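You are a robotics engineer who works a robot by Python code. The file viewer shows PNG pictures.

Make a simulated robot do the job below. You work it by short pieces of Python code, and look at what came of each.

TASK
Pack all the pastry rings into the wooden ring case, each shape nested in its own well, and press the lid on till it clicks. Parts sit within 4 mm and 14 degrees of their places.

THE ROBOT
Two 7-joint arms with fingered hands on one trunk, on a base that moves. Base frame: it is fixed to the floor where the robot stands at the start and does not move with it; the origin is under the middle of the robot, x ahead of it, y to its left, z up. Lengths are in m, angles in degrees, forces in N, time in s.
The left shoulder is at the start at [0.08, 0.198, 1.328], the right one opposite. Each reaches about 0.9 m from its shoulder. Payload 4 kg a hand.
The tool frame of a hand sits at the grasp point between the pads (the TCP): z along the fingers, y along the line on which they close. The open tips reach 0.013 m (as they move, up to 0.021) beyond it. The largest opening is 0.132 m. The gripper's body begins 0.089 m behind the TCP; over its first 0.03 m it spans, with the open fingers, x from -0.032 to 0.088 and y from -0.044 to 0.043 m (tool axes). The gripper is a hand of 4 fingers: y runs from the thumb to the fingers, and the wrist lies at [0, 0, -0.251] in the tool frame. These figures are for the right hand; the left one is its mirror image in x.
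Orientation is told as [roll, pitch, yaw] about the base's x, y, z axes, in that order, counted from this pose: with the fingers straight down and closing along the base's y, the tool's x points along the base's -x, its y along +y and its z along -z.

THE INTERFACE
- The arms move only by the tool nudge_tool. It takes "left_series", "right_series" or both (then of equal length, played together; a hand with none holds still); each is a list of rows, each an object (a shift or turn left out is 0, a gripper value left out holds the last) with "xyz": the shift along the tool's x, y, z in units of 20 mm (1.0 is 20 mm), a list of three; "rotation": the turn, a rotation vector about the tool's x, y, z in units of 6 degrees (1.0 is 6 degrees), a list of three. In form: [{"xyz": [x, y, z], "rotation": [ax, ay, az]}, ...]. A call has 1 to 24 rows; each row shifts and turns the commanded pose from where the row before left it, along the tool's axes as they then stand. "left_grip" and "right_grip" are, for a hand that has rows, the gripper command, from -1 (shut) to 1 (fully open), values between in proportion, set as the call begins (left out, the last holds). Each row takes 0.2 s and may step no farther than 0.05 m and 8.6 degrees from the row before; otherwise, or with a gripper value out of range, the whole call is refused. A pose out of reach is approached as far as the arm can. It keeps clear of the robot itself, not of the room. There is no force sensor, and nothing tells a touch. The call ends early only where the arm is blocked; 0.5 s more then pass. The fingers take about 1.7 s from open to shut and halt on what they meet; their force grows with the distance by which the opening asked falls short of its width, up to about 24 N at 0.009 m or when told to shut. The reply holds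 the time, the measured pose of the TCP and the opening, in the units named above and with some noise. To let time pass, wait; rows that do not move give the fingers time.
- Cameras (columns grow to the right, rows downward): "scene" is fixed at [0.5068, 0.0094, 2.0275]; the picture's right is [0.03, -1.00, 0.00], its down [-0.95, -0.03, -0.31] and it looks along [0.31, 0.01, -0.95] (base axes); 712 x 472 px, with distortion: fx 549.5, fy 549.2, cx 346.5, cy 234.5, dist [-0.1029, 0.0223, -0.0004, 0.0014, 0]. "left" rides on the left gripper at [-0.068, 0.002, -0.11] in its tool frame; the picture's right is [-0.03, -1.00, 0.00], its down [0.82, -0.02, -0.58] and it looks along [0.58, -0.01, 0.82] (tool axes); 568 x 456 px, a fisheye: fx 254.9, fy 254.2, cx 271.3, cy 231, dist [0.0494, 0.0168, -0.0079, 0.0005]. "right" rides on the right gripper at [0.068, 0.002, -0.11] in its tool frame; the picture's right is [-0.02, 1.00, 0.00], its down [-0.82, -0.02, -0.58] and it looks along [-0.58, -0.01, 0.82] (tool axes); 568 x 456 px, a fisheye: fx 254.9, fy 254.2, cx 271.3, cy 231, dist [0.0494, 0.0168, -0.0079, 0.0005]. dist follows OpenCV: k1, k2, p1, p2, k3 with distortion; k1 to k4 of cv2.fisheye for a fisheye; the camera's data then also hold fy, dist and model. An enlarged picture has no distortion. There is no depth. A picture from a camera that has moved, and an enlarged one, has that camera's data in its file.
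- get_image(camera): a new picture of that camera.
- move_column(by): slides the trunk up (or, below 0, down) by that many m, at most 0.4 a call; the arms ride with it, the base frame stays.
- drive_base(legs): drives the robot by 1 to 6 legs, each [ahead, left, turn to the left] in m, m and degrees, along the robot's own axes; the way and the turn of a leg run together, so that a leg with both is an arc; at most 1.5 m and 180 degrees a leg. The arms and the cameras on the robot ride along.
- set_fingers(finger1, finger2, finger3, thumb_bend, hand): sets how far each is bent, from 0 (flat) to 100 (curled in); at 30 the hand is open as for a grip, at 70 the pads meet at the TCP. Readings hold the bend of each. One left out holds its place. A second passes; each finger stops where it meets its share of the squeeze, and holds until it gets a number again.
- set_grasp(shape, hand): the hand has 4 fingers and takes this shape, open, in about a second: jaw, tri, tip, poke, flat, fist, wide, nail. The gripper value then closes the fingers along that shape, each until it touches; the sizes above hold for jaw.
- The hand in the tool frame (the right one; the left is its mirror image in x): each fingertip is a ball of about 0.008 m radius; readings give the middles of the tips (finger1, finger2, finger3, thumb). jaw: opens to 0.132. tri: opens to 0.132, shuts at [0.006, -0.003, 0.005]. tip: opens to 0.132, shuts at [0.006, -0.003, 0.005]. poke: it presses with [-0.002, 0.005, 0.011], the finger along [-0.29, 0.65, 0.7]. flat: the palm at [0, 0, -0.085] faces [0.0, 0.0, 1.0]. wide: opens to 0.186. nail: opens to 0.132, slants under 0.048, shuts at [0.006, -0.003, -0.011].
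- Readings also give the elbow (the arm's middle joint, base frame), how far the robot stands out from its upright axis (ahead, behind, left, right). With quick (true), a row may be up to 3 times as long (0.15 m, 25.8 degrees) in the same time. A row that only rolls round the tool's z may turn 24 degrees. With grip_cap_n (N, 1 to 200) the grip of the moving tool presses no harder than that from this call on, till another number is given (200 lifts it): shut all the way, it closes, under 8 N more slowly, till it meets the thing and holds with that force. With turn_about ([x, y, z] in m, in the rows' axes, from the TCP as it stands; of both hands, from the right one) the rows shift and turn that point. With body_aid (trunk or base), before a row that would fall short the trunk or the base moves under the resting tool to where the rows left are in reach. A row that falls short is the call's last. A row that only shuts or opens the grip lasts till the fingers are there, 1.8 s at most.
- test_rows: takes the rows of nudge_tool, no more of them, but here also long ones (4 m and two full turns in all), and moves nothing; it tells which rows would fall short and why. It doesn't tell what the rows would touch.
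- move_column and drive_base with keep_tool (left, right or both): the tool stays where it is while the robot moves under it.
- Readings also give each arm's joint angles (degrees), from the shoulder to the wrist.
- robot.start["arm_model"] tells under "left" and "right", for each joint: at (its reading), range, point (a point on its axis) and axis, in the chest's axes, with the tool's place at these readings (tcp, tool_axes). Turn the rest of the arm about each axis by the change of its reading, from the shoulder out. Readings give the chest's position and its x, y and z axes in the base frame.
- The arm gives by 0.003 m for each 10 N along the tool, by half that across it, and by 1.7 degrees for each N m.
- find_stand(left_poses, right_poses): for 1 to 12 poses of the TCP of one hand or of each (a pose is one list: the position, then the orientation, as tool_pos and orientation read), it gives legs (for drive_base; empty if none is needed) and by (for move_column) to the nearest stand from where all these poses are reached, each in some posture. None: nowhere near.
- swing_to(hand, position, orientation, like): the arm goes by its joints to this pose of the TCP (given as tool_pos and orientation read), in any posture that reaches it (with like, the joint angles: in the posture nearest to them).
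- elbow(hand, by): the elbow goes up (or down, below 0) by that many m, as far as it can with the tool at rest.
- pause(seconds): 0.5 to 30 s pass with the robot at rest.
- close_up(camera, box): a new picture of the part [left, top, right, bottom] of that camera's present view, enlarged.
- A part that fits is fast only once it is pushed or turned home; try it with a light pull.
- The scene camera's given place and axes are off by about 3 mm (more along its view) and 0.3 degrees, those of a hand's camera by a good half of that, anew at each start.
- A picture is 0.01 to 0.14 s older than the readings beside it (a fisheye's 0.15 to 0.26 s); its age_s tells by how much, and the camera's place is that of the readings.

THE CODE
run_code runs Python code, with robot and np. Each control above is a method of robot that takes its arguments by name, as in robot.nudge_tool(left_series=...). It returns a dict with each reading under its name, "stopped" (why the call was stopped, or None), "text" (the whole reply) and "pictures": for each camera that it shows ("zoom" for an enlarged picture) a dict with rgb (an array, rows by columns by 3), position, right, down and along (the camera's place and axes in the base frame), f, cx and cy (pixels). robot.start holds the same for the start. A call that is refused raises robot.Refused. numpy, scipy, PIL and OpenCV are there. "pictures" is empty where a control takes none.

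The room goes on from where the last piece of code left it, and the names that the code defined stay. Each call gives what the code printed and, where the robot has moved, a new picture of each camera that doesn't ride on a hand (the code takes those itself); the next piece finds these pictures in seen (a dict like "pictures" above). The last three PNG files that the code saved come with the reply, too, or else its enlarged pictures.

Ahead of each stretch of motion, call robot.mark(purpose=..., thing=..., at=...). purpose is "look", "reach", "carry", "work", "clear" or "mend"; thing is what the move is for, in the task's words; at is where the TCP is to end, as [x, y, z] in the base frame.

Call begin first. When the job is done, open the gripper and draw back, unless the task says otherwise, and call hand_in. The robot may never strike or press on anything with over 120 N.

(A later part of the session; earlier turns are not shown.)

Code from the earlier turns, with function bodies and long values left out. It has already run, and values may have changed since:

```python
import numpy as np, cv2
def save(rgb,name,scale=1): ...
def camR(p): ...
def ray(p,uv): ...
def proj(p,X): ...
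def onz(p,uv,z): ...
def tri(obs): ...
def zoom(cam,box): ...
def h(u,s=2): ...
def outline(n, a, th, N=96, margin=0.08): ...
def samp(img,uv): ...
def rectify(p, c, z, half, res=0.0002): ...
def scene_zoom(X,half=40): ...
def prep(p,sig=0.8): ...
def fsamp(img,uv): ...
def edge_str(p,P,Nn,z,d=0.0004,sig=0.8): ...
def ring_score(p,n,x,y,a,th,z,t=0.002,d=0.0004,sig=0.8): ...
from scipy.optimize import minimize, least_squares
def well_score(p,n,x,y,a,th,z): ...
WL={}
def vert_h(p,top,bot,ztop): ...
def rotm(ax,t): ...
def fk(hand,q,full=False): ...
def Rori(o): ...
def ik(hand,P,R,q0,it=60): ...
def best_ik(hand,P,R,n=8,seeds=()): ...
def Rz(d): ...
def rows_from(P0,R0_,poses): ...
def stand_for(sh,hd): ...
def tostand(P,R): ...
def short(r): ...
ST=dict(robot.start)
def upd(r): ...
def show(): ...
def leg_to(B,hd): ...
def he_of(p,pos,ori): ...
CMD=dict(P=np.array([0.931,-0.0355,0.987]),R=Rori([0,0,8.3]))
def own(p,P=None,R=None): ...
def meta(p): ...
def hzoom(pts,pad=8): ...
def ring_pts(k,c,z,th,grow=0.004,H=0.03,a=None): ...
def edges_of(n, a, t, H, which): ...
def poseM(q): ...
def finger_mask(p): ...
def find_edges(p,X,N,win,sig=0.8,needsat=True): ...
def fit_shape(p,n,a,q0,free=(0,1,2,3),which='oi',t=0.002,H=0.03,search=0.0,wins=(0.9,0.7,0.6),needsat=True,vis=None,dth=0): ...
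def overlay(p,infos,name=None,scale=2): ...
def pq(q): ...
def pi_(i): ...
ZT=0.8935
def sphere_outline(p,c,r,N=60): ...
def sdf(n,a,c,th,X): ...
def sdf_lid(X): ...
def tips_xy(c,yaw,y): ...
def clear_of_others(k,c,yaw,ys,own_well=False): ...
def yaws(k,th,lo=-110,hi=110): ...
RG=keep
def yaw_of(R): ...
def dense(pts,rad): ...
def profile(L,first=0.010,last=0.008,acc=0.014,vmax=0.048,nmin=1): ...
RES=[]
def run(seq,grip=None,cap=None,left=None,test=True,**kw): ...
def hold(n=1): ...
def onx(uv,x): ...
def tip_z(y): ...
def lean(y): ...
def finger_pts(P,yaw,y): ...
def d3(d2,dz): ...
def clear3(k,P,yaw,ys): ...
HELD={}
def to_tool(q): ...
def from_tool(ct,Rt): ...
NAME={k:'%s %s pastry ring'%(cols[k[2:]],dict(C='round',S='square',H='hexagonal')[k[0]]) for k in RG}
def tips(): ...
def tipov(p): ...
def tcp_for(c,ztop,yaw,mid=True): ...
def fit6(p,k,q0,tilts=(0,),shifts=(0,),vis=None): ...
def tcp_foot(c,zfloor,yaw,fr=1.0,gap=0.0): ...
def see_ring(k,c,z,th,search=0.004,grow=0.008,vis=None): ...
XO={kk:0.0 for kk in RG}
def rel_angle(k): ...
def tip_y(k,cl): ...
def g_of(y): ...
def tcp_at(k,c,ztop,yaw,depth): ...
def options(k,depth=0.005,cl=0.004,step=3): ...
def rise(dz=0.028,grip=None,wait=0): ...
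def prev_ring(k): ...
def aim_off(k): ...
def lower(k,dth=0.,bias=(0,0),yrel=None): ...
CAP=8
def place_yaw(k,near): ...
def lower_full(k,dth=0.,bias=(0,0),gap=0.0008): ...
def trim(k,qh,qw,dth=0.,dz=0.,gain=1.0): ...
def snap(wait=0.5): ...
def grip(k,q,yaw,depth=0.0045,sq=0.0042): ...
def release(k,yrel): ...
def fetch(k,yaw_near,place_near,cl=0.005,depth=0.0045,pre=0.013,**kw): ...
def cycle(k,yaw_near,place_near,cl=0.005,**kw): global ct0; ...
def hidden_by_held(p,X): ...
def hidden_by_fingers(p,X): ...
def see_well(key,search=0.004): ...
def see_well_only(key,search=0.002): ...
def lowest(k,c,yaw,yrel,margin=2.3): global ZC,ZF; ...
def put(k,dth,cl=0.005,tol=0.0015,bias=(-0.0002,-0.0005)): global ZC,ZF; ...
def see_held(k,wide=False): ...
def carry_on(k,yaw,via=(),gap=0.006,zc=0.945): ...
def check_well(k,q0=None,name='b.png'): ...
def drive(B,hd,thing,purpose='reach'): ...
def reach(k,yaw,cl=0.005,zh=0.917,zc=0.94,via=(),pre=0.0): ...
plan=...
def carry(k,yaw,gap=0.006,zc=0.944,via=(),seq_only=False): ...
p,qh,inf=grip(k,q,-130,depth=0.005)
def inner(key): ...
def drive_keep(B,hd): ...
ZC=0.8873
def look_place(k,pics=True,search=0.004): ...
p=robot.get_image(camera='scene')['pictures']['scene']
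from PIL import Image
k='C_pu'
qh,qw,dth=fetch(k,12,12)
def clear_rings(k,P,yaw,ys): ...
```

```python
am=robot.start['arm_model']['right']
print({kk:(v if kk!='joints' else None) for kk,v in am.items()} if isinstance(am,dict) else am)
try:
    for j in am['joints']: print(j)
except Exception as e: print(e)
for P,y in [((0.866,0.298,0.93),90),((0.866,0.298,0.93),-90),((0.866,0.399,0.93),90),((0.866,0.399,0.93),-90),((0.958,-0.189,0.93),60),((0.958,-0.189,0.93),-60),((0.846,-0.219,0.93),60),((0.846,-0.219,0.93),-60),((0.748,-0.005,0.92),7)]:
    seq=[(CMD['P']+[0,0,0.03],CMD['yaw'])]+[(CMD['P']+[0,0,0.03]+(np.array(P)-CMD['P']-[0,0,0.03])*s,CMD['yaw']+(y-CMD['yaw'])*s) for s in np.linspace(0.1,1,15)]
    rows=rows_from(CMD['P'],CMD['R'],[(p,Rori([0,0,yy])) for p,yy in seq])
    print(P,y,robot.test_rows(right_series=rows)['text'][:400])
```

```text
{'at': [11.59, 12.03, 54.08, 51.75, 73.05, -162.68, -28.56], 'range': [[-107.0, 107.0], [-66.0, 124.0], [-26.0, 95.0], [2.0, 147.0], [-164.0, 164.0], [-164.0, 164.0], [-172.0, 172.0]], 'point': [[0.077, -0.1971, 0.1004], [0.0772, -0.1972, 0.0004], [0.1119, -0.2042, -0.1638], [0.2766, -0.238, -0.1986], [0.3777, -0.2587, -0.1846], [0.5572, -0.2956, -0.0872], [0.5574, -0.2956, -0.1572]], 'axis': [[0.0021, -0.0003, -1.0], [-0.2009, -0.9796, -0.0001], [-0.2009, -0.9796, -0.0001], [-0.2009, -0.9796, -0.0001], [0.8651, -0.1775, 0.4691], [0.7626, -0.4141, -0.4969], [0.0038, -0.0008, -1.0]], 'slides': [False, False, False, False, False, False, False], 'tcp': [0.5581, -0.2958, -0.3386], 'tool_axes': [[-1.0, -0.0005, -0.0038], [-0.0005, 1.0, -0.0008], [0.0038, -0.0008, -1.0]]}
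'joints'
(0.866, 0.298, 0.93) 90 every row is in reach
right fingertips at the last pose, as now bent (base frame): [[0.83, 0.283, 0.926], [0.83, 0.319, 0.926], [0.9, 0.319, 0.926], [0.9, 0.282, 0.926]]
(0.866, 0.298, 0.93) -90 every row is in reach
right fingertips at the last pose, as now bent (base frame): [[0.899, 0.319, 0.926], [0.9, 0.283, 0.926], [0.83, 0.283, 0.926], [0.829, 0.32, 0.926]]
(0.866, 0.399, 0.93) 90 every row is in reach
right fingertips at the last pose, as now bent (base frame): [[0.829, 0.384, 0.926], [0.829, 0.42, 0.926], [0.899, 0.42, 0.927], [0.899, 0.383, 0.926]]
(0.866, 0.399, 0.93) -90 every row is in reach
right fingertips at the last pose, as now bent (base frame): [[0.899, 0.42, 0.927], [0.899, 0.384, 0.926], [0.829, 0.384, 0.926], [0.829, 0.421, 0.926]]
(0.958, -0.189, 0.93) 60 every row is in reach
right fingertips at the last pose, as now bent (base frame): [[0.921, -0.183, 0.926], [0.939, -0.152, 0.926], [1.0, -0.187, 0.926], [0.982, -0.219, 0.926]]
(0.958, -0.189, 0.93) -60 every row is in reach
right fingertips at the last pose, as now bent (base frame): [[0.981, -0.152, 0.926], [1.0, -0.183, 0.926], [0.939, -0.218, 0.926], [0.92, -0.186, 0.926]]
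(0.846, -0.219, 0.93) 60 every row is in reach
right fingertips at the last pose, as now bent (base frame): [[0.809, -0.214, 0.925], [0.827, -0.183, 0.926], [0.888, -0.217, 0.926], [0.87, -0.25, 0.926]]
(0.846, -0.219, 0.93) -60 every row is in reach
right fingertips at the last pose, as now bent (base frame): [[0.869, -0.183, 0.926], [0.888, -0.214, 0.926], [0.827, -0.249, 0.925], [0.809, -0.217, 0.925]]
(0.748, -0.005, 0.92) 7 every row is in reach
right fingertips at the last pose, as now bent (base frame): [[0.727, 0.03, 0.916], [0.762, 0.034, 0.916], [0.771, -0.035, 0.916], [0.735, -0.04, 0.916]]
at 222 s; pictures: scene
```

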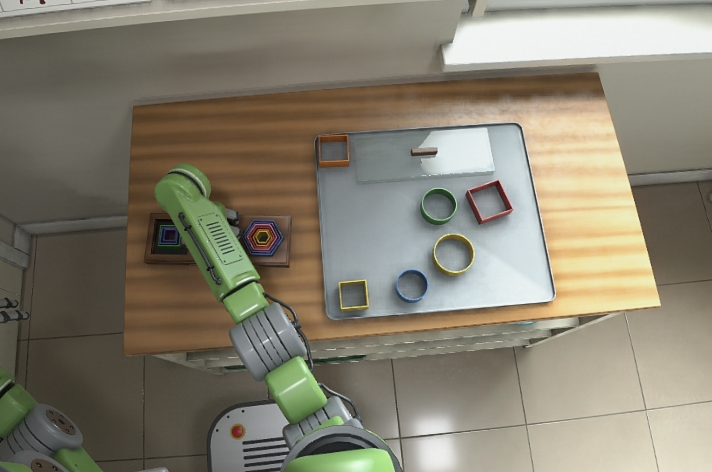

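```python
def reach(k,yaw,cl=0.005,zh=0.917,zc=0.94,via=(),pre=0.0,vmax=0.048,acc=0.012):
    r=RG[k]; P=tcp_at(k,r['c'],ZT,yaw,0.005); Pg=P.copy(); P[2]=zh; nxt=np.array(via[0]) if len(via) else P[:2]; d=nxt-CMD['P'][:2]; d/=np.linalg.norm(d)
    if pre: pts=[np.r_[CMD['P'][:2],zc]]; rad=[(zc-CMD['P'][2]-pre,0.04)]
    else: pts=[np.r_[CMD['P'][:2]+0.05*d,zc]]; rad=[(0.03,0.03)]
    seq=plan(pts+[np.r_[v,zc] for v in via]+[np.r_[P[:2],zc],P],yaw,rad=rad+[(0.2,0.2)]*len(via)+[(0.04,zc-zh-0.006)],first=0.009 if pre else 0.012,acc=acc,last=0.004,vmax=vmax)
    robot.mark(purpose='reach',thing=NAME[k],at=Pg.tolist())
    run(seq,grip=g_of(tip_y(k,cl)),cap=CAP); snap()
    p,q,inf=see_ring(k,r['c'],ZT,r['th'],search=0.007,grow=0.014); return p,q,inf
def fetch(k,yaw_near,place_near,cl=0.005,depth=0.0045,pre=0.013,rk={},**kw):
    r=RG[k]; ys=yaws(k,r['th'],-200,200); yaw=yaw_near if r['n']==0 else min(ys,key=lambda y:abs(y-yaw_near))
    p,q,inf=reach(k,yaw,cl=cl,pre=pre,**rk); assert inf['inl']>110 and np.linalg.norm(q[:2]-r['c'])<0.008 and abs(q[2]-ZT)<0.004
    yaw+=np.degrees(q[3]-r['th']) if r['n'] else 0
    p,qh,inf=grip(k,q,yaw,depth); overlay(p,[inf]+tipov(p),'c.png',scale=1)
    ct=HELD['pose'][0]; assert inf['inl']>110 and abs(ct[1])<0.003 and abs(ct[0]-XO[k])<0.003 and -0.003<ct[2]<0.003 and np.degrees(np.hypot(*qh[4:6]))<3
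    if place_near is None: return
    carry(k,place_yaw(k,place_near),**kw); return look_place(k)
k='S_ye'
fetch(k,7,None,rk=dict(vmax=0.036,acc=0.007)); show()
```

```text
STOPPED stopped in row 13 (right hand): the arm was blocked (arm near the robot's body); the commanded pose is now the measured one
  t 225.5 rows 15 err [15.2 31.6 24. ] ori [ 0.1 -0.3  1.2] w 65.7 chest z 1.3171
time_s: 225.5
left_tool_pos: [0.6178, 0.7196, 0.9701]
left_orientation: [0.0, 0.1, 51.0]
left_width: 0.1316
left_shape: jaw
left_bend: [30.0, 30.0, 30.0, 30.0]
left_fingertips: [[-0.0178, 0.0747, 0.0045], [0.0176, 0.0739, 0.0053], [0.0174, -0.0743, 0.0057], [-0.0178, -0.0741, 0.0055]]
left_joint angles: [43.1, -20.0, 89.9, 43.1, 119.1, 148.9, -151.9]
left_elbow: [0.4328, 0.4877, 1.1344]
right_tool_pos: [0.7635, 0.0263, 0.941]
right_orientation: [0.1, -0.3, 8.2]
right_width: 0.0657
right_shape: jaw
right_bend: [50.0, 50.0, 50.0, 50.0]
right_fingertips: [[0.0192, 0.041, 0.0057], [-0.0179, 0.04, 0.0046], [-0.0177, -0.0405, 0.005], [0.0183, -0.0411, 0.0057]]
right_joint angles: [5.9, -44.8, 96.3, 58.7, 55.4, -141.6, -40.0]
right_elbow: [0.4609, 0.0105, 1.1207]
right joints allow a turn about the tool's z of: [210.0, -150.0]
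trunk travel left (down, up): [-0.727, 0.113]
robot x, y, heading: [0.3164, 0.1924, 9.1]
stands out: [0.476, 0.275, 0.556, 0.302]
chest position: [0.3183, 0.1913, 1.3171]
chest axes: [[0.9881, 0.1537, -0.002], [-0.1537, 0.9881, -0.0009], [0.0018, 0.0011, 1.0]]
stopped in row 13 (right hand): the arm was blocked (arm near the robot's body); the commanded pose is now the measured one
Traceback (most recent call last):
  File "code81", line 18, in <module>
    fetch(k,7,None,rk=dict(vmax=0.036,acc=0.007)); show()
    ~~~~~^^^^^^^^^^^^^^^^^^^^^^^^^^^^^^^^^^^^^^^^
  File "code81", line 11, in fetch
    p,q,inf=reach(k,yaw,cl=cl,pre=pre,**rk); assert inf['inl']>110 and np.linalg.norm(q[:2]-r['c'])<0.008 and abs(q[2]-ZT)<0.004
            ~~~~~^^^^^^^^^^^^^^^^^^^^^^^^^^
  File "code81", line 7, in reach
    run(seq,grip=g_of(tip_y(k,cl)),cap=CAP); snap()
    ~~~^^^^^^^^^^^^^^^^^^^^^^^^^^^^^^^^^^^^
  File "code17", line 40, in run
    if r.get('stopped'): print(r['text']); raise RuntimeError('stopped')
                                           ^^^^^^^^^^^^^^^^^^^^^^^^^^^^^
RuntimeError: stopped
at 226 s; pictures: scene
```

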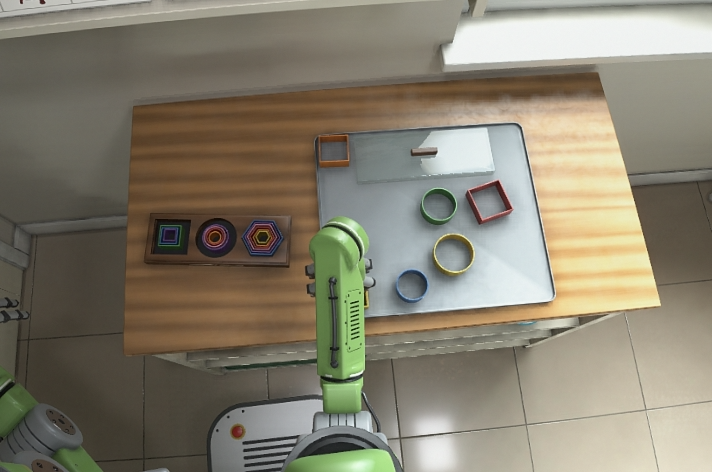

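```python
RES.pop()
robot.mark(purpose='mend',thing=NAME['S_ye'],at=list(ST['right_tool_pos']))
r=upd(robot.elbow(hand='right',by=-0.09)); print(r['text'][-700:]); show()
def anchor():
    o=ST['right_orientation']; CMD['P']=np.array(ST['right_tool_pos'])-[0.0003,0.003,0.0007]; CMD['yaw']=o[2]-0.2; CMD['R']=Rori([o[0]-0.05,o[1]+0.2,o[2]-0.2])
print(np.round(np.mean(RES[-15:],0)*1e3,1), ST['right_tool_pos'], ST['right_orientation'], ST['right_elbow'])
```

```text
t_tool_pos: [0.7625, 0.0277, 0.9411]
right_orientation: [0.2, -0.4, 8.2]
right_width: 0.0657
right_shape: jaw
right_bend: [50.0, 50.0, 50.0, 50.0]
right_fingertips: [[0.0192, 0.041, 0.0057], [-0.0179, 0.04, 0.0046], [-0.0177, -0.0405, 0.005], [0.0183, -0.0411, 0.0057]]
right_joint angles: [5.7, -44.3, 95.8, 59.6, 56.9, -143.6, -38.3]
right_elbow: [0.4614, 0.0081, 1.1165]
right hand out of reach, approached as far as the arm can: row 1
trunk travel left (down, up): [-0.727, 0.113]
robot x, y, heading: [0.3164, 0.1924, 9.1]
stands out: [0.475, 0.275, 0.556, 0.302]
chest position: [0.3175, 0.1911, 1.3134]
chest axes: [[0.9881, 0.1538, -0.0015], [-0.1538, 0.9881, -0.0006], [0.0014, 0.0009, 1.0]]
t 226.2 tcp [0.7625, 0.0277, 0.9411] [0.2, -0.4, 8.2] w 0.0657 chest [0.3175, 0.1911, 1.3134] q [5.7, -44.3, 95.8, 59.6, 56.9, -143.6, -38.3]
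[0.7 4.2 1.1] [0.7625, 0.0277, 0.9411] [0.2, -0.4, 8.2] [0.4614, 0.0081, 1.1165]
at 226 s; pictures: scene
```

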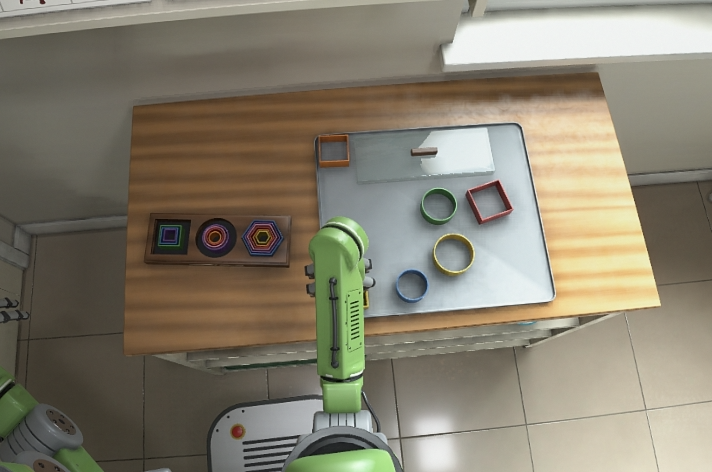

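```python
from scipy.spatial.transform import Rotation as RO
AM=robot.start['arm_model']['right']
def fk(q,chest=None,axes=None,pts=False):
    chest=np.array(ST['chest position'] if chest is None else chest); A=np.array(ST['chest axes'] if axes is None else axes).T
    R=np.eye(3); t=np.zeros(3); J=[]
    for i in range(7):
        p=np.array(AM['point'][i]); a=np.array(AM['axis'][i]); J.append(R@p+t)
        Ri=RO.from_rotvec(a/np.linalg.norm(a)*np.radians(q[i]-AM['at'][i])).as_matrix()
        t=R@(p-Ri@p)+t; R=R@Ri
    P=R@np.array(AM['tcp'])+t; Rt=R@np.array(AM['tool_axes']).T
    if pts: return np.array(J+[P])
    return chest+A@P, A@Rt
qn=np.array(ST['right_joint angles']); P,R=fk(qn); print(P.round(4),ST['right_tool_pos'],(RO.from_matrix(R@Rori(ST['right_orientation']).T).as_rotvec()*57.3).round(1))
print(fk(qn,pts=True).round(3))
def ik(P,yaw,j2,q0):
    Rt=Rori([0,0,yaw])
    def res(v):
        q=np.r_[v[0],j2,v[1:]]; p,R=fk(q); return np.r_[(p-P)*100,RO.from_matrix(R@Rt.T).as_rotvec()*10]
    s=least_squares(res,np.r_[q0[0],q0[2:]]); return np.r_[s.x[0],j2,s.x[1:]],np.abs(s.fun).max()
for nm,P,y in (('S_ye',(0.748,-0.002,0.925),7),('S_ye low',(0.748,-0.002,0.894),7),('C_bl',(0.7735,-0.126,0.894),-30)):
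    for j2 in (-45,-40,-35,-30,-25,-20):
        q,e=ik(np.array(P),y,j2,qn); J=fk(q,pts=True)
        if e<1e-3:
            path=np.array([fk(qn+(q-qn)*s)[0] for s in np.linspace(0,1,11)])
            print(nm,q.round(0),'j3pt',J[2].round(3),'elbow',J[3].round(3),'min z',path[:,2].min().round(3))
z=robot.close_up(camera='scene',box=[250,330,450,471])['pictures']['zoom']; Image.fromarray(z['rgb']).save('a.png')
z=robot.get_image(camera='left')['pictures']['left']; Image.fromarray(z['rgb']).save('b.png')
z=robot.get_image(camera='right')['pictures']['right']; Image.fromarray(z['rgb']).save('c.png')
```

```text
[0.7597 0.0272 0.9423] [0.7625, 0.0277, 0.9411] [-0.1 -0.1  0. ]
[[ 0.077 -0.197  0.1  ]
 [ 0.077 -0.197  0.   ]
 [-0.039 -0.185 -0.12 ]
 [ 0.114 -0.201 -0.196]
 [ 0.218 -0.211 -0.194]
 [ 0.41  -0.23  -0.119]
 [ 0.411 -0.23  -0.189]
 [ 0.412 -0.23  -0.371]]
S_ye [  11.  -45.   90.   65.   57. -144.  -42.] j3pt [-0.039 -0.175 -0.119] elbow [ 0.103 -0.202 -0.211] min z 0.925
S_ye [  11.  -40.   82.   72.   63. -152.  -35.] j3pt [-0.029 -0.177 -0.129] elbow [ 0.108 -0.203 -0.229] min z 0.925
S_ye [  11.  -35.   74.   79.   72. -162.  -27.] j3pt [-0.017 -0.179 -0.137] elbow [ 0.114 -0.204 -0.246] min z 0.925
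S_ye low [  11.  -45.   87.   64.   50. -135.  -48.] j3pt [-0.039 -0.175 -0.119] elbow [ 0.098 -0.201 -0.218] min z 0.894
S_ye low [  11.  -40.   78.   71.   55. -142.  -43.] j3pt [-0.029 -0.177 -0.129] elbow [ 0.102 -0.202 -0.237] min z 0.894
S_ye low [  11.  -35.   70.   78.   61. -149.  -38.] j3pt [-0.017 -0.179 -0.137] elbow [ 0.106 -0.203 -0.255] min z 0.894
S_ye low [  11.  -30.   61.   85.   68. -157.  -31.] j3pt [-0.005 -0.182 -0.145] elbow [ 0.111 -0.203 -0.27 ] min z 0.894
S_ye low [  11.  -25.   53.   91.   78. -168.  -21.] j3pt [ 0.008 -0.184 -0.152] elbow [ 0.116 -0.204 -0.284] min z 0.894
C_bl [  30.  -35.   95.   40.   44. -125.  -37.] j3pt [-0.006 -0.149 -0.137] elbow [ 0.136 -0.231 -0.189] min z 0.894
C_bl [  30.  -30.   82.   54.   50. -135.  -31.] j3pt [ 0.005 -0.155 -0.145] elbow [ 0.139 -0.233 -0.219] min z 0.894
C_bl [  30.  -25.   72.   64.  124. -217.   43.] j3pt [ 0.016 -0.162 -0.152] elbow [ 0.143 -0.235 -0.241] min z 0.894
C_bl [  30.  -20.   61.   73.  117. -209.   36.] j3pt [ 0.028 -0.169 -0.158] elbow [ 0.148 -0.237 -0.259] min z 0.894
at 226 s; pictures: a.png, b.png, c.png
```

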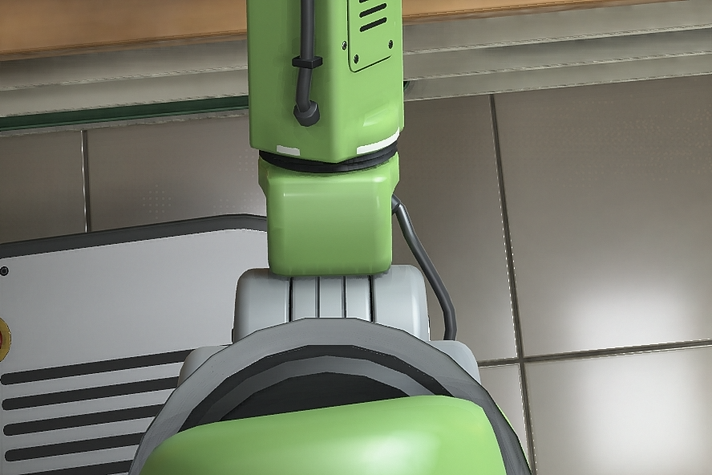

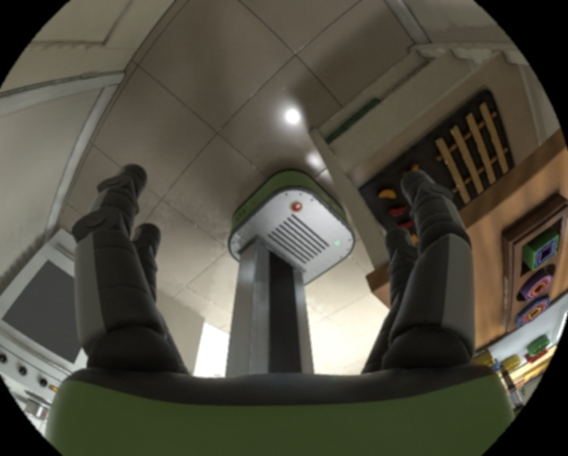

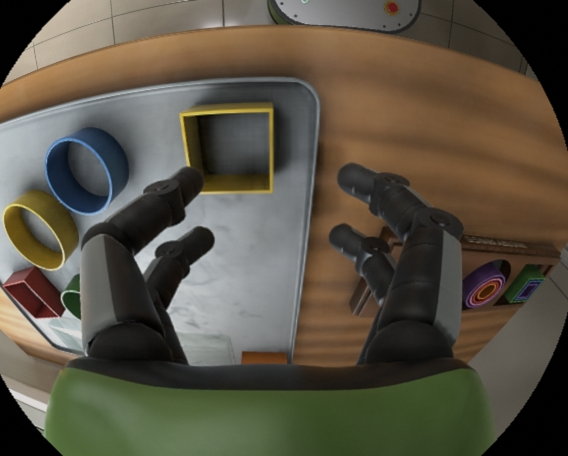

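```python
anchor()
def dry(P,y,n=8):
    seq=[(CMD['P']+(np.array(P)-CMD['P'])*s,CMD['yaw']+(y-CMD['yaw'])*s) for s in np.linspace(1/n,1,n)]
    rows=rows_from(CMD['P'],CMD['R'],[(p,Rori([0,0,yy])) for p,yy in seq])
    return robot.test_rows(right_series=rows)['text'].split('right fingertips')[0]
for P,y in (((0.748,-0.005,0.917),7),((0.748,-0.005,0.894),7),((0.70,0.02,0.94),7),((0.65,0.02,0.94),7),((0.60,0.02,0.94),7),((0.7735,-0.129,0.92),-30),((0.74,-0.129,0.92),-30),((0.70,-0.129,0.92),-30),((0.66,-0.129,0.92),-30)):
    print(P,dry(P,y))
for dz in (0.04,0.06,0.08,0.10):
    ch=np.array(ST['chest position'])+[0,0,dz]; c0=ST['chest position']; ST['chest position']=ch.tolist()
    for nm,P,y in (('S_ye',(0.748,-0.002,0.94),7),('C_bl',(0.7735,-0.126,0.94),-30)):
        print(dz,nm,[tuple(ik(np.array(P),y,j2,qn)[0][[1,2,3,5]].round(0).astype(int).tolist()) for j2 in (-45,-40,-35,-30,-25)])
    ST['chest position']=c0
```

```text
(0.748, -0.005, 0.917) every row is in reach

(0.748, -0.005, 0.894) every row is in reach

(0.7, 0.02, 0.94) every row is in reach

(0.65, 0.02, 0.94) every row is in reach

(0.6, 0.02, 0.94) every row is in reach

(0.7735, -0.129, 0.92) every row is in reach

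(0.74, -0.129, 0.92) every row is in reach

(0.7, -0.129, 0.92) every row is in reach

(0.66, -0.129, 0.92) right hand would fall short: row 2, 3, 4, 6, 7 (row 2: the arm would meet the robot's body; short by 0.006 m and 1.0 degrees; the last pose is in reach with the trunk moved by 0.05 m; with body_aid the robot looks for a place from which the rows are in reach)

0.04 S_ye [(-45, 88, 64, -137), (-40, 79, 72, -144), (-35, 70, 78, -151), (-30, 62, 85, -160), (-25, 54, 91, -174)]
0.04 C_bl [(-45, 118, 19, -107), (-40, 114, 19, -112), (-35, 96, 41, -127), (-30, 83, 54, -137), (-25, 72, 64, -215)]
0.06 S_ye [(-45, 86, 63, -131), (-40, 77, 70, -138), (-35, 68, 78, -144), (-30, 60, 84, -151), (-25, 51, 91, -201)]
0.06 C_bl [(-45, 115, 19, -103), (-40, 111, 19, -108), (-35, 95, 38, -122), (-30, 81, 53, -131), (-25, 70, 63, -221)]
0.08 S_ye [(-45, 85, 60, -125), (-40, 76, 69, -132), (-35, 67, 76, -138), (-30, 58, 83, -144), (-25, 49, 90, -210)]
0.08 C_bl [(-45, 113, 19, -99), (-40, 109, 19, -104), (-35, 95, 35, -116), (-30, 80, 51, -126), (-25, 68, 62, -226)]
0.1 S_ye [(-45, 85, 57, -120), (-40, 75, 66, -126), (-35, 65, 74, -132), (-30, 56, 82, -138), (-25, 47, 88, -217)]
0.1 C_bl [(-45, 110, 19, -95), (-40, 107, 19, -100), (-35, 98, 27, -108), (-30, 79, 48, -121), (-25, 67, 60, -128)]
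at 226 s; pictures: scene
```

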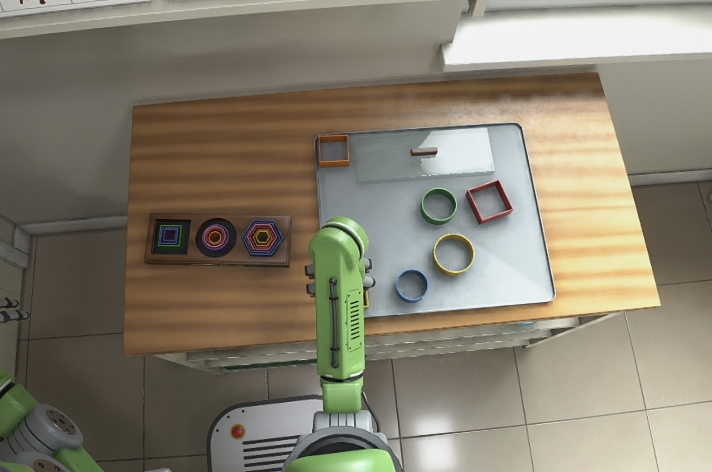

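```python
k='S_ye'; r_=RG[k]; yaw=min(yaws(k,r_['th'],-200,200),key=lambda y:abs(y-7))
Ph=tcp_at(k,r_['c'],ZT,yaw,0.005); Ph[2]=0.922; OFF=np.array([0.0003,0.003,0.0007])
q,e=ik(Ph+OFF-[0.002,0,0],yaw,-37,qn); print(q.round(1),e)
print(np.array([fk(qn+(q-qn)*s)[0] for s in np.linspace(0,1,6)]).round(3))
robot.mark(purpose='reach',thing=NAME[k],at=tcp_at(k,r_['c'],ZT,yaw,0.005).tolist())
r=upd(robot.swing_to(hand='right',position=(Ph+OFF).tolist(),orientation=[0,0,float(yaw)],like=q.round(1).tolist())); show()
CMD['P']=Ph.copy(); CMD['yaw']=float(yaw); CMD['R']=Rori([0,0,yaw])
print((np.array(ST['right_tool_pos'])-Ph).round(4)); snap()
p,q,inf=see_ring(k,r_['c'],ZT,r_['th'],search=0.007,grow=0.014); overlay(p,[inf]+tipov(p),'c.png',scale=1)
```

```text
[  10.7  -37.    76.1   77.    68.  -157.1  -30.9] 8.274392282459075e-09
[[ 0.76   0.027  0.942]
 [ 0.757  0.022  0.938]
 [ 0.755  0.016  0.934]
 [ 0.752  0.01   0.93 ]
 [ 0.749  0.004  0.926]
 [ 0.747 -0.002  0.923]]
Traceback (most recent call last):
  File "code85", line 6, in <module>
    r=upd(robot.swing_to(hand='right',position=(Ph+OFF).tolist(),orientation=[0,0,float(yaw)],like=q.round(1).tolist())); show()
          ~~~~~~~~~~~~~~^^^^^^^^^^^^^^^^^^^^^^^^^^^^^^^^^^^^^^^^^^^^^^^^^^^^^^^^^^^^^^^^^^^^^^^^^^^^^^^^^^^^^^^^^^^^^^^
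Refused: it found no way there; nothing moved
at 226 s; pictures: scene
```

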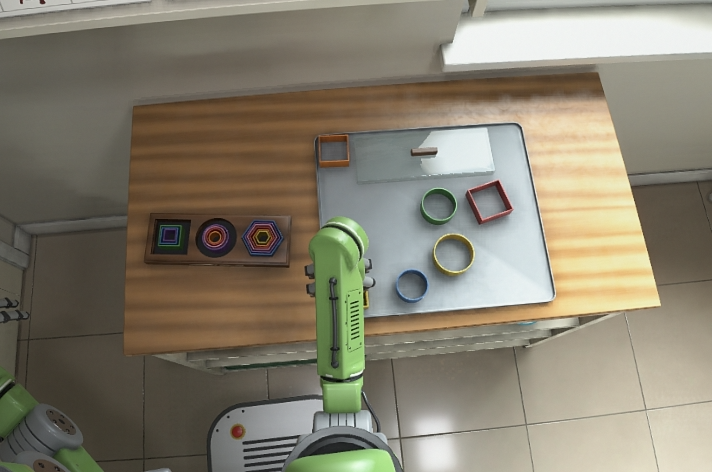

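```python
anchor(); Ph=tcp_at(k,r_['c'],ZT,yaw,0.005); Ph[2]=0.917
seq=plan([np.r_[Ph[:2],0.926],Ph],yaw,rad=[(0.02,0.007)],first=0.005,acc=0.003,last=0.004,vmax=0.008); print(len(seq))
robot.mark(purpose='reach',thing=NAME[k],at=tcp_at(k,r_['c'],ZT,yaw,0.005).tolist())
run(seq); show(); snap()
p,q,inf=see_ring(k,r_['c'],ZT,r_['th'],search=0.007,grow=0.014); overlay(p,[inf]+tipov(p),'c.png',scale=1)
```

```text
7
STOPPED stopped in row 5 (right hand): the arm was blocked; the commanded pose is now the measured one
  t 227.9 rows 7 err [ 7.6 18.1 16.4] ori [ 0.1 -0.4  1. ] w 65.7 chest z 1.3132
time_s: 227.9
left_tool_pos: [0.617, 0.7192, 0.9681]
left_orientation: [0.0, 0.2, 51.0]
left_width: 0.1316
left_shape: jaw
left_bend: [30.0, 30.0, 30.0, 30.0]
left_fingertips: [[-0.0178, 0.0747, 0.0045], [0.0176, 0.0739, 0.0053], [0.0174, -0.0743, 0.0057], [-0.0178, -0.0741, 0.0055]]
left_joint angles: [43.2, -20.0, 90.8, 42.5, 118.6, 149.5, -152.4]
left_elbow: [0.4347, 0.4839, 1.1354]
right_tool_pos: [0.7559, 0.0128, 0.9334]
right_orientation: [0.1, -0.4, 8.0]
right_width: 0.0657
right_shape: jaw
right_bend: [50.0, 50.0, 50.0, 50.0]
right_fingertips: [[0.0192, 0.041, 0.0057], [-0.0179, 0.04, 0.0046], [-0.0177, -0.0405, 0.005], [0.0183, -0.0411, 0.0057]]
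right_joint angles: [8.3, -45.9, 94.0, 62.6, 56.1, -142.5, -41.5]
right_elbow: [0.4521, 0.0083, 1.1097]
right joints allow a turn about the tool's z of: [210.0, -140.0]
trunk travel left (down, up): [-0.723, 0.117]
robot x, y, heading: [0.3164, 0.1924, 9.1]
stands out: [0.466, 0.275, 0.556, 0.315]
chest position: [0.3173, 0.1911, 1.3132]
chest axes: [[0.9881, 0.1538, -0.0014], [-0.1538, 0.9881, -0.0006], [0.0013, 0.0008, 1.0]]
stopped in row 5 (right hand): the arm was blocked; the commanded pose is now the measured one
Traceback (most recent call last):
  File "code86", line 4, in <module>
    run(seq); show(); snap()
    ~~~^^^^^
  File "code17", line 40, in run
    if r.get('stopped'): print(r['text']); raise RuntimeError('stopped')
                                           ^^^^^^^^^^^^^^^^^^^^^^^^^^^^^
RuntimeError: stopped
at 228 s; pictures: scene
```

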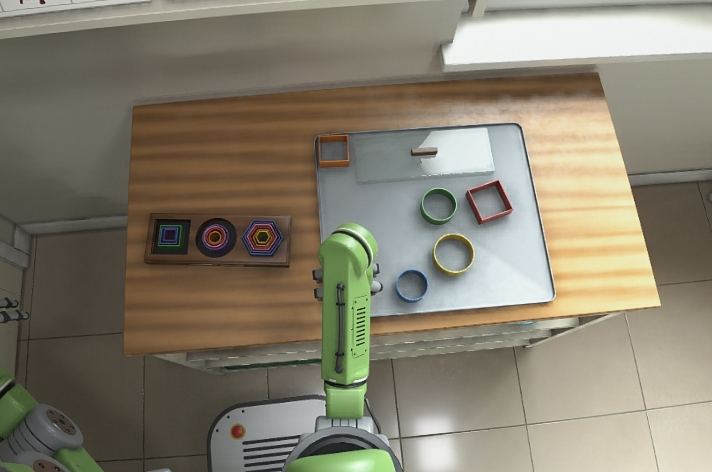

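```python
RES.pop(); anchor()
B=stand_for((0.358,0.085),-3); print(B)
robot.mark(purpose='mend',thing=NAME['S_ye'],at=list(ST['right_tool_pos']))
r=drive_keep(B,-3); print(r['stopped']); print(fk(np.array(ST['right_joint angles']),pts=True)[2].round(3))
```

```text
[0.29146805 0.28675852]
  leg [-0.02, 0.096, -12.1]
  base [0.2927, 0.2854, -3.2] tool moved [0.8 2.  0.6] [-0.1  0.  -0.2] err [1.1 5.  1.3]
  shoulder [0.359 0.083]
t 230.8 tcp [0.7567, 0.0148, 0.934] [0.0, -0.4, 7.8] w 0.0657 chest [0.2931, 0.2866, 1.3137] q [7.1, -23.1, 85.4, 48.1, 55.7, -142.1, -52.4]
None
[ 0.012 -0.189 -0.154]
at 231 s; pictures: scene
```

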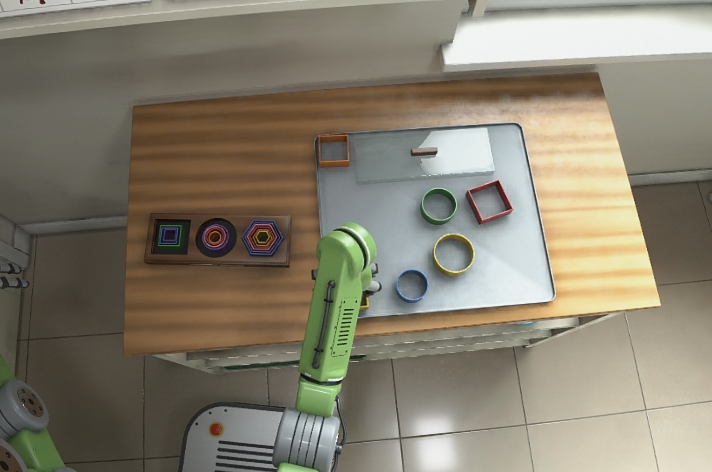

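```python
anchor(); Ph=tcp_at(k,r_['c'],ZT,yaw,0.005); Ph[2]=0.917
seq=plan([np.r_[Ph[:2],0.924],Ph],yaw,rad=[(0.012,0.005)],first=0.007,acc=0.005,last=0.004,vmax=0.012); print(len(seq))
robot.mark(purpose='reach',thing=NAME[k],at=tcp_at(k,r_['c'],ZT,yaw,0.005).tolist())
run(seq); show(); snap()
p,q,inf=see_ring(k,r_['c'],ZT,r_['th'],search=0.007,grow=0.014); overlay(p,[inf]+tipov(p),'c.png',scale=1)
```

```text
4
  t 231.9 rows 4 err [0.5 3.7 0.6] ori [ 0.  -0.2  0.3] w 65.7 chest z 1.3137
t 231.9 tcp [0.7488, -0.0016, 0.9176] [0.0, -0.2, 7.3] w 0.0657 chest [0.2929, 0.2869, 1.3137] q [9.8, -24.0, 82.6, 50.6, 54.0, -139.8, -56.3]
  ring S_ye (0.7492 -0.0049 0.8926) th 6.8 tilt 0.0 0.0 pts 191/192 inl 179 med 0.22 d [0.9 0.4]
at 232 s; pictures: scene, c.png
```

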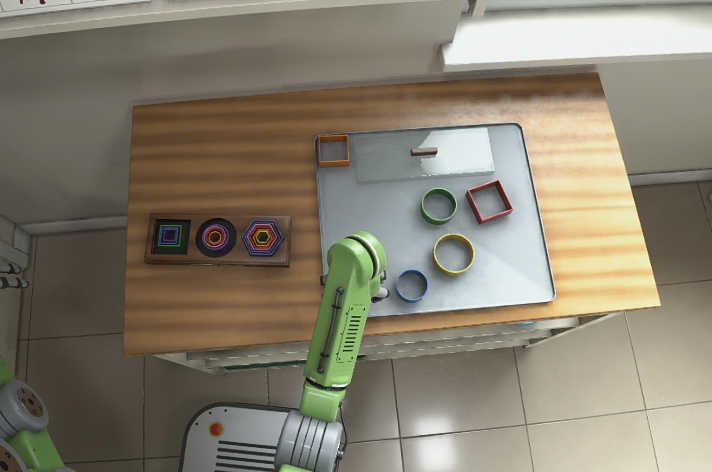

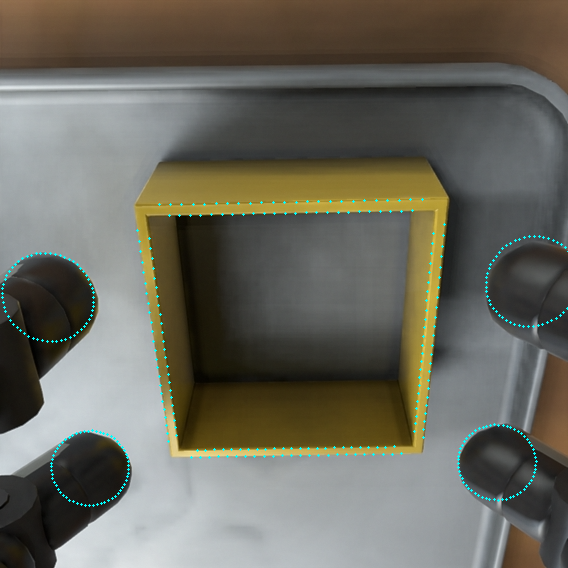

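```python
yaw+=np.degrees(q[3]-r_['th'])
p,qh,inf=grip(k,q,yaw,0.0045); overlay(p,[inf]+tipov(p),'c.png',scale=1)
ct=HELD['pose'][0]; assert inf['inl']>110 and abs(ct[1])<0.003 and abs(ct[0]-XO[k])<0.003 and -0.003<ct[2]<0.003 and np.degrees(np.hypot(*qh[4:6]))<3
carry(k,place_yaw(k,0)); qh,qw,dth=look_place(k,search=0.005); show()
```

```text
clearance (np.float64(39.1), 'C_bl')
  t 233.6 rows 4 err [ 0.4  4.2 -1.2] ori [ 0.  -0.2  0.5] w 65.7 chest z 1.3137
  t 234.8 rows 1 err [ 0.5  4.4 -0.9] ori [ 0.  -0.2  0.5] w 53.7 chest z 1.3137
  tips [[17.9, 34.7, 5.1], [-18.2, 33.9, 4.8], [-18.4, -35.0, 5.6], [19.0, -34.4, 5.1]] [54.0, 54.0, 54.0, 53.0] 234.8
  want y 36.3
  held (0.7485 -0.0046 0.8940) th 6.4 tilt -0.0 0.6 pts 278/278 inl 246 med 0.45 in tool [ 0.7  0.3 -0.9]
  t 238.1 rows 15 err [-1.8  2.9  1.7] ori [0.  0.1 0.3] w 53.8 chest z 1.3194
  tips [[17.9, 34.7, 5.1], [-18.2, 33.9, 4.8], [-18.4, -35.0, 5.6], [19.0, -34.4, 5.1]] [54.0, 54.0, 54.0, 53.0] 238.1
  held (0.8670 0.3988 0.9332) th 0.4 tilt 0.1 0.8 pts 278/278 inl 194 med 0.55 in tool [ 0.5  0.3 -0.7]
  well S (0.8666 0.3999 0.8858) th 0.6 tilt 0.0 0.0 pts 217/252 inl 187 med 0.36 (well pts 55) d [-0.   0.8]
  foot - well [-0.  -1.1 37.8] top - well [ 0.4 -1.1] aim [-0.1 -0.3] dth -0.2
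t 238.6 tcp [0.866, 0.4016, 0.9343] [0.2, -0.1, 1.1] w 0.0538 chest [0.2951, 0.2888, 1.3194] q [-35.1, 42.8, 38.7, 11.8, 37.7, -113.8, -21.5]
at 239 s; pictures: scene, c.png, b.png, a.png
```

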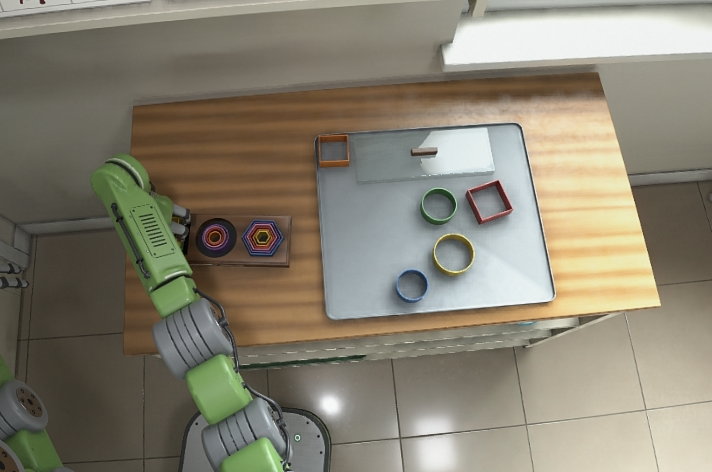

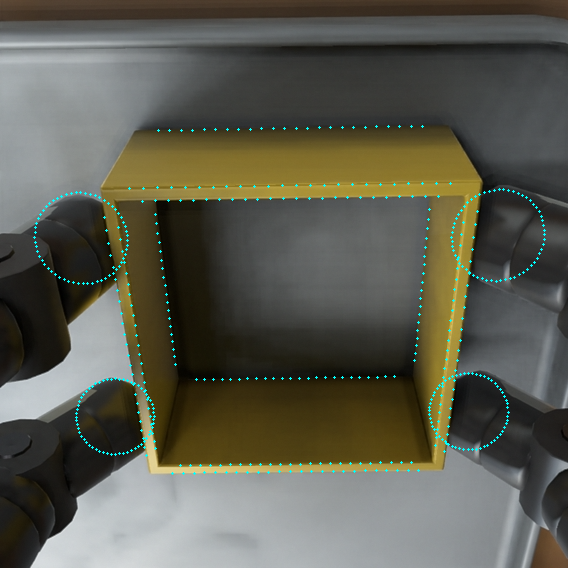

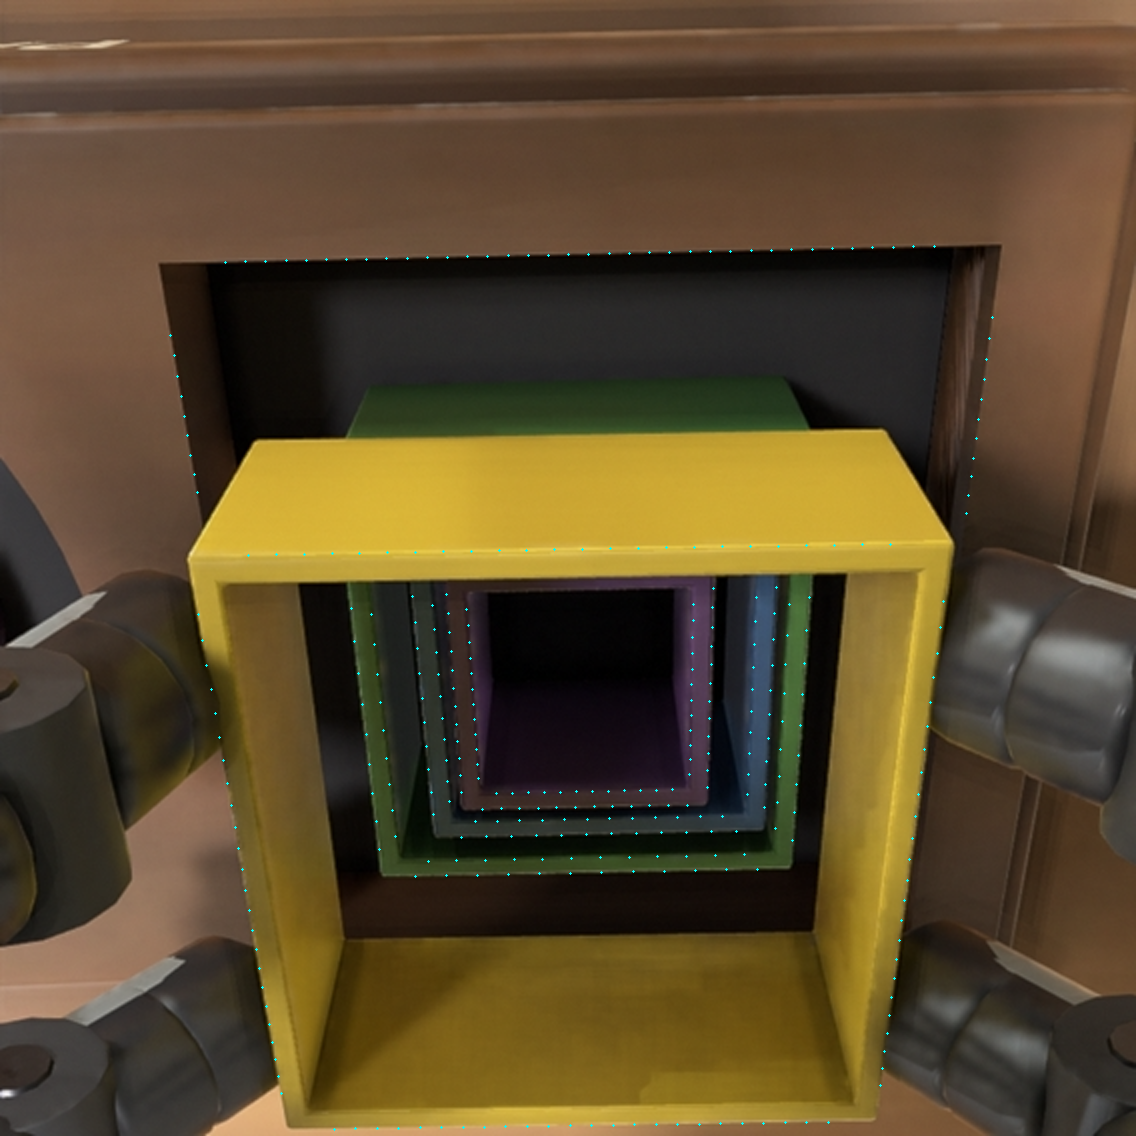

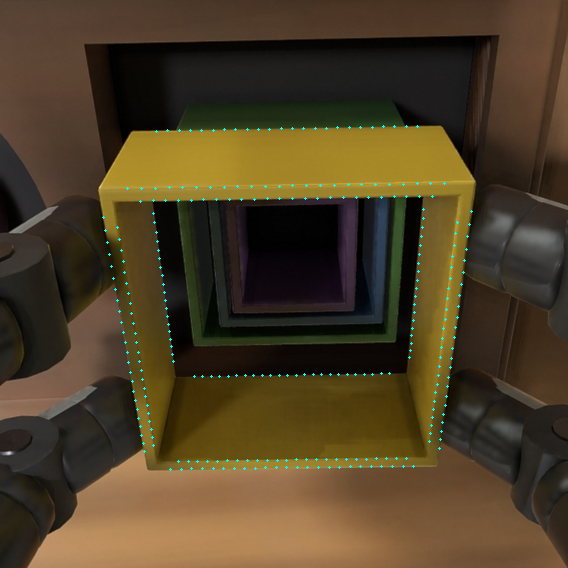

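```python
ct0=HELD['pose'][0].copy(); put(k,dth,cl=0.004)
```

```text
move [ -0.4   0.4 -31.8] drop 5.6 (np.float64(2.4), 'case')
  t 240.0 rows 5 err [0.6 5.3 2. ] ori [ 0.  -0.4  0.2] w 53.8 chest z 1.3194
  held (0.8665 0.3971 0.9011) th 0.1 tilt -1.7 0.2 pts 217/278 inl 154 med 0.46 in tool [ 0.6 -1.7 -0.4]
  well S (0.8657 0.3990 0.8865) th 0.7 tilt 0.0 0.0 pts 335/342 inl 309 med 0.42 (well pts 64) d [-1.  -0.9]
  foot - well [ 0.7 -2.7  5. ] top - well [ 0.8 -1.9] aim [-0.1 -0.3] dth -0.6
  trim [-0.9  2.2  0. ]
  t 241.1 rows 1 err [-1.3  4.7  2.2] ori [ 0.1 -0.4  0.2] w 53.8 chest z 1.3194
  held (0.8657 0.4015 0.9013) th 0.2 tilt -1.5 0.8 pts 220/278 inl 150 med 0.58 in tool [ 0.5  0.4 -0.6]
  well S (0.8662 0.3991 0.8866) th 0.7 tilt 0.0 0.0 pts 316/333 inl 276 med 0.48 (well pts 64) d [0.5 0. ]
  foot - well [-0.8  1.7  5.1] top - well [-0.4  2.4] aim [-0.1 -0.3] dth -0.5
  t 242.8 rows 1 err [-1.4  4.5  2.2] ori [ 0.  -0.4  0.2] w 63.2 chest z 1.3194
  tips [[18.2, 39.9, 4.8], [-18.4, 40.3, 4.9], [-17.8, -39.7, 4.3], [19.0, -39.9, 5.3]] [51.0, 51.0, 51.0, 51.0] 242.8
  well S (0.8663 0.3991 0.8863) th 0.7 tilt 0.0 0.0 pts 368/390 inl 294 med 0.57 (well pts 100) d [0.1 0.1]
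    S_pu off [ 0.3 -0.4] above case 10.7 dth 0.2 pts 180/192 inl 135 med 0.32
    S_bl off [-0.7  1. ] above case 9.8 dth 0.4 pts 191/192 inl 171 med 0.41
    S_gr off [-0.5 -0. ] above case 9.6 dth -0.1 pts 182/192 inl 162 med 0.55
    S_ye off [-0.8  2. ] above case 9.5 dth 0.1 pts 192/192 inl 143 med 0.53
    seated offs {'S_gr': [-0.3, -0.0], 'S_pu': [1.1, -0.5], 'S_ye': [-0.8, 2.0], 'S_bl': [-0.4, 1.0]}
at 243 s; pictures: scene, a.png, b.png
```

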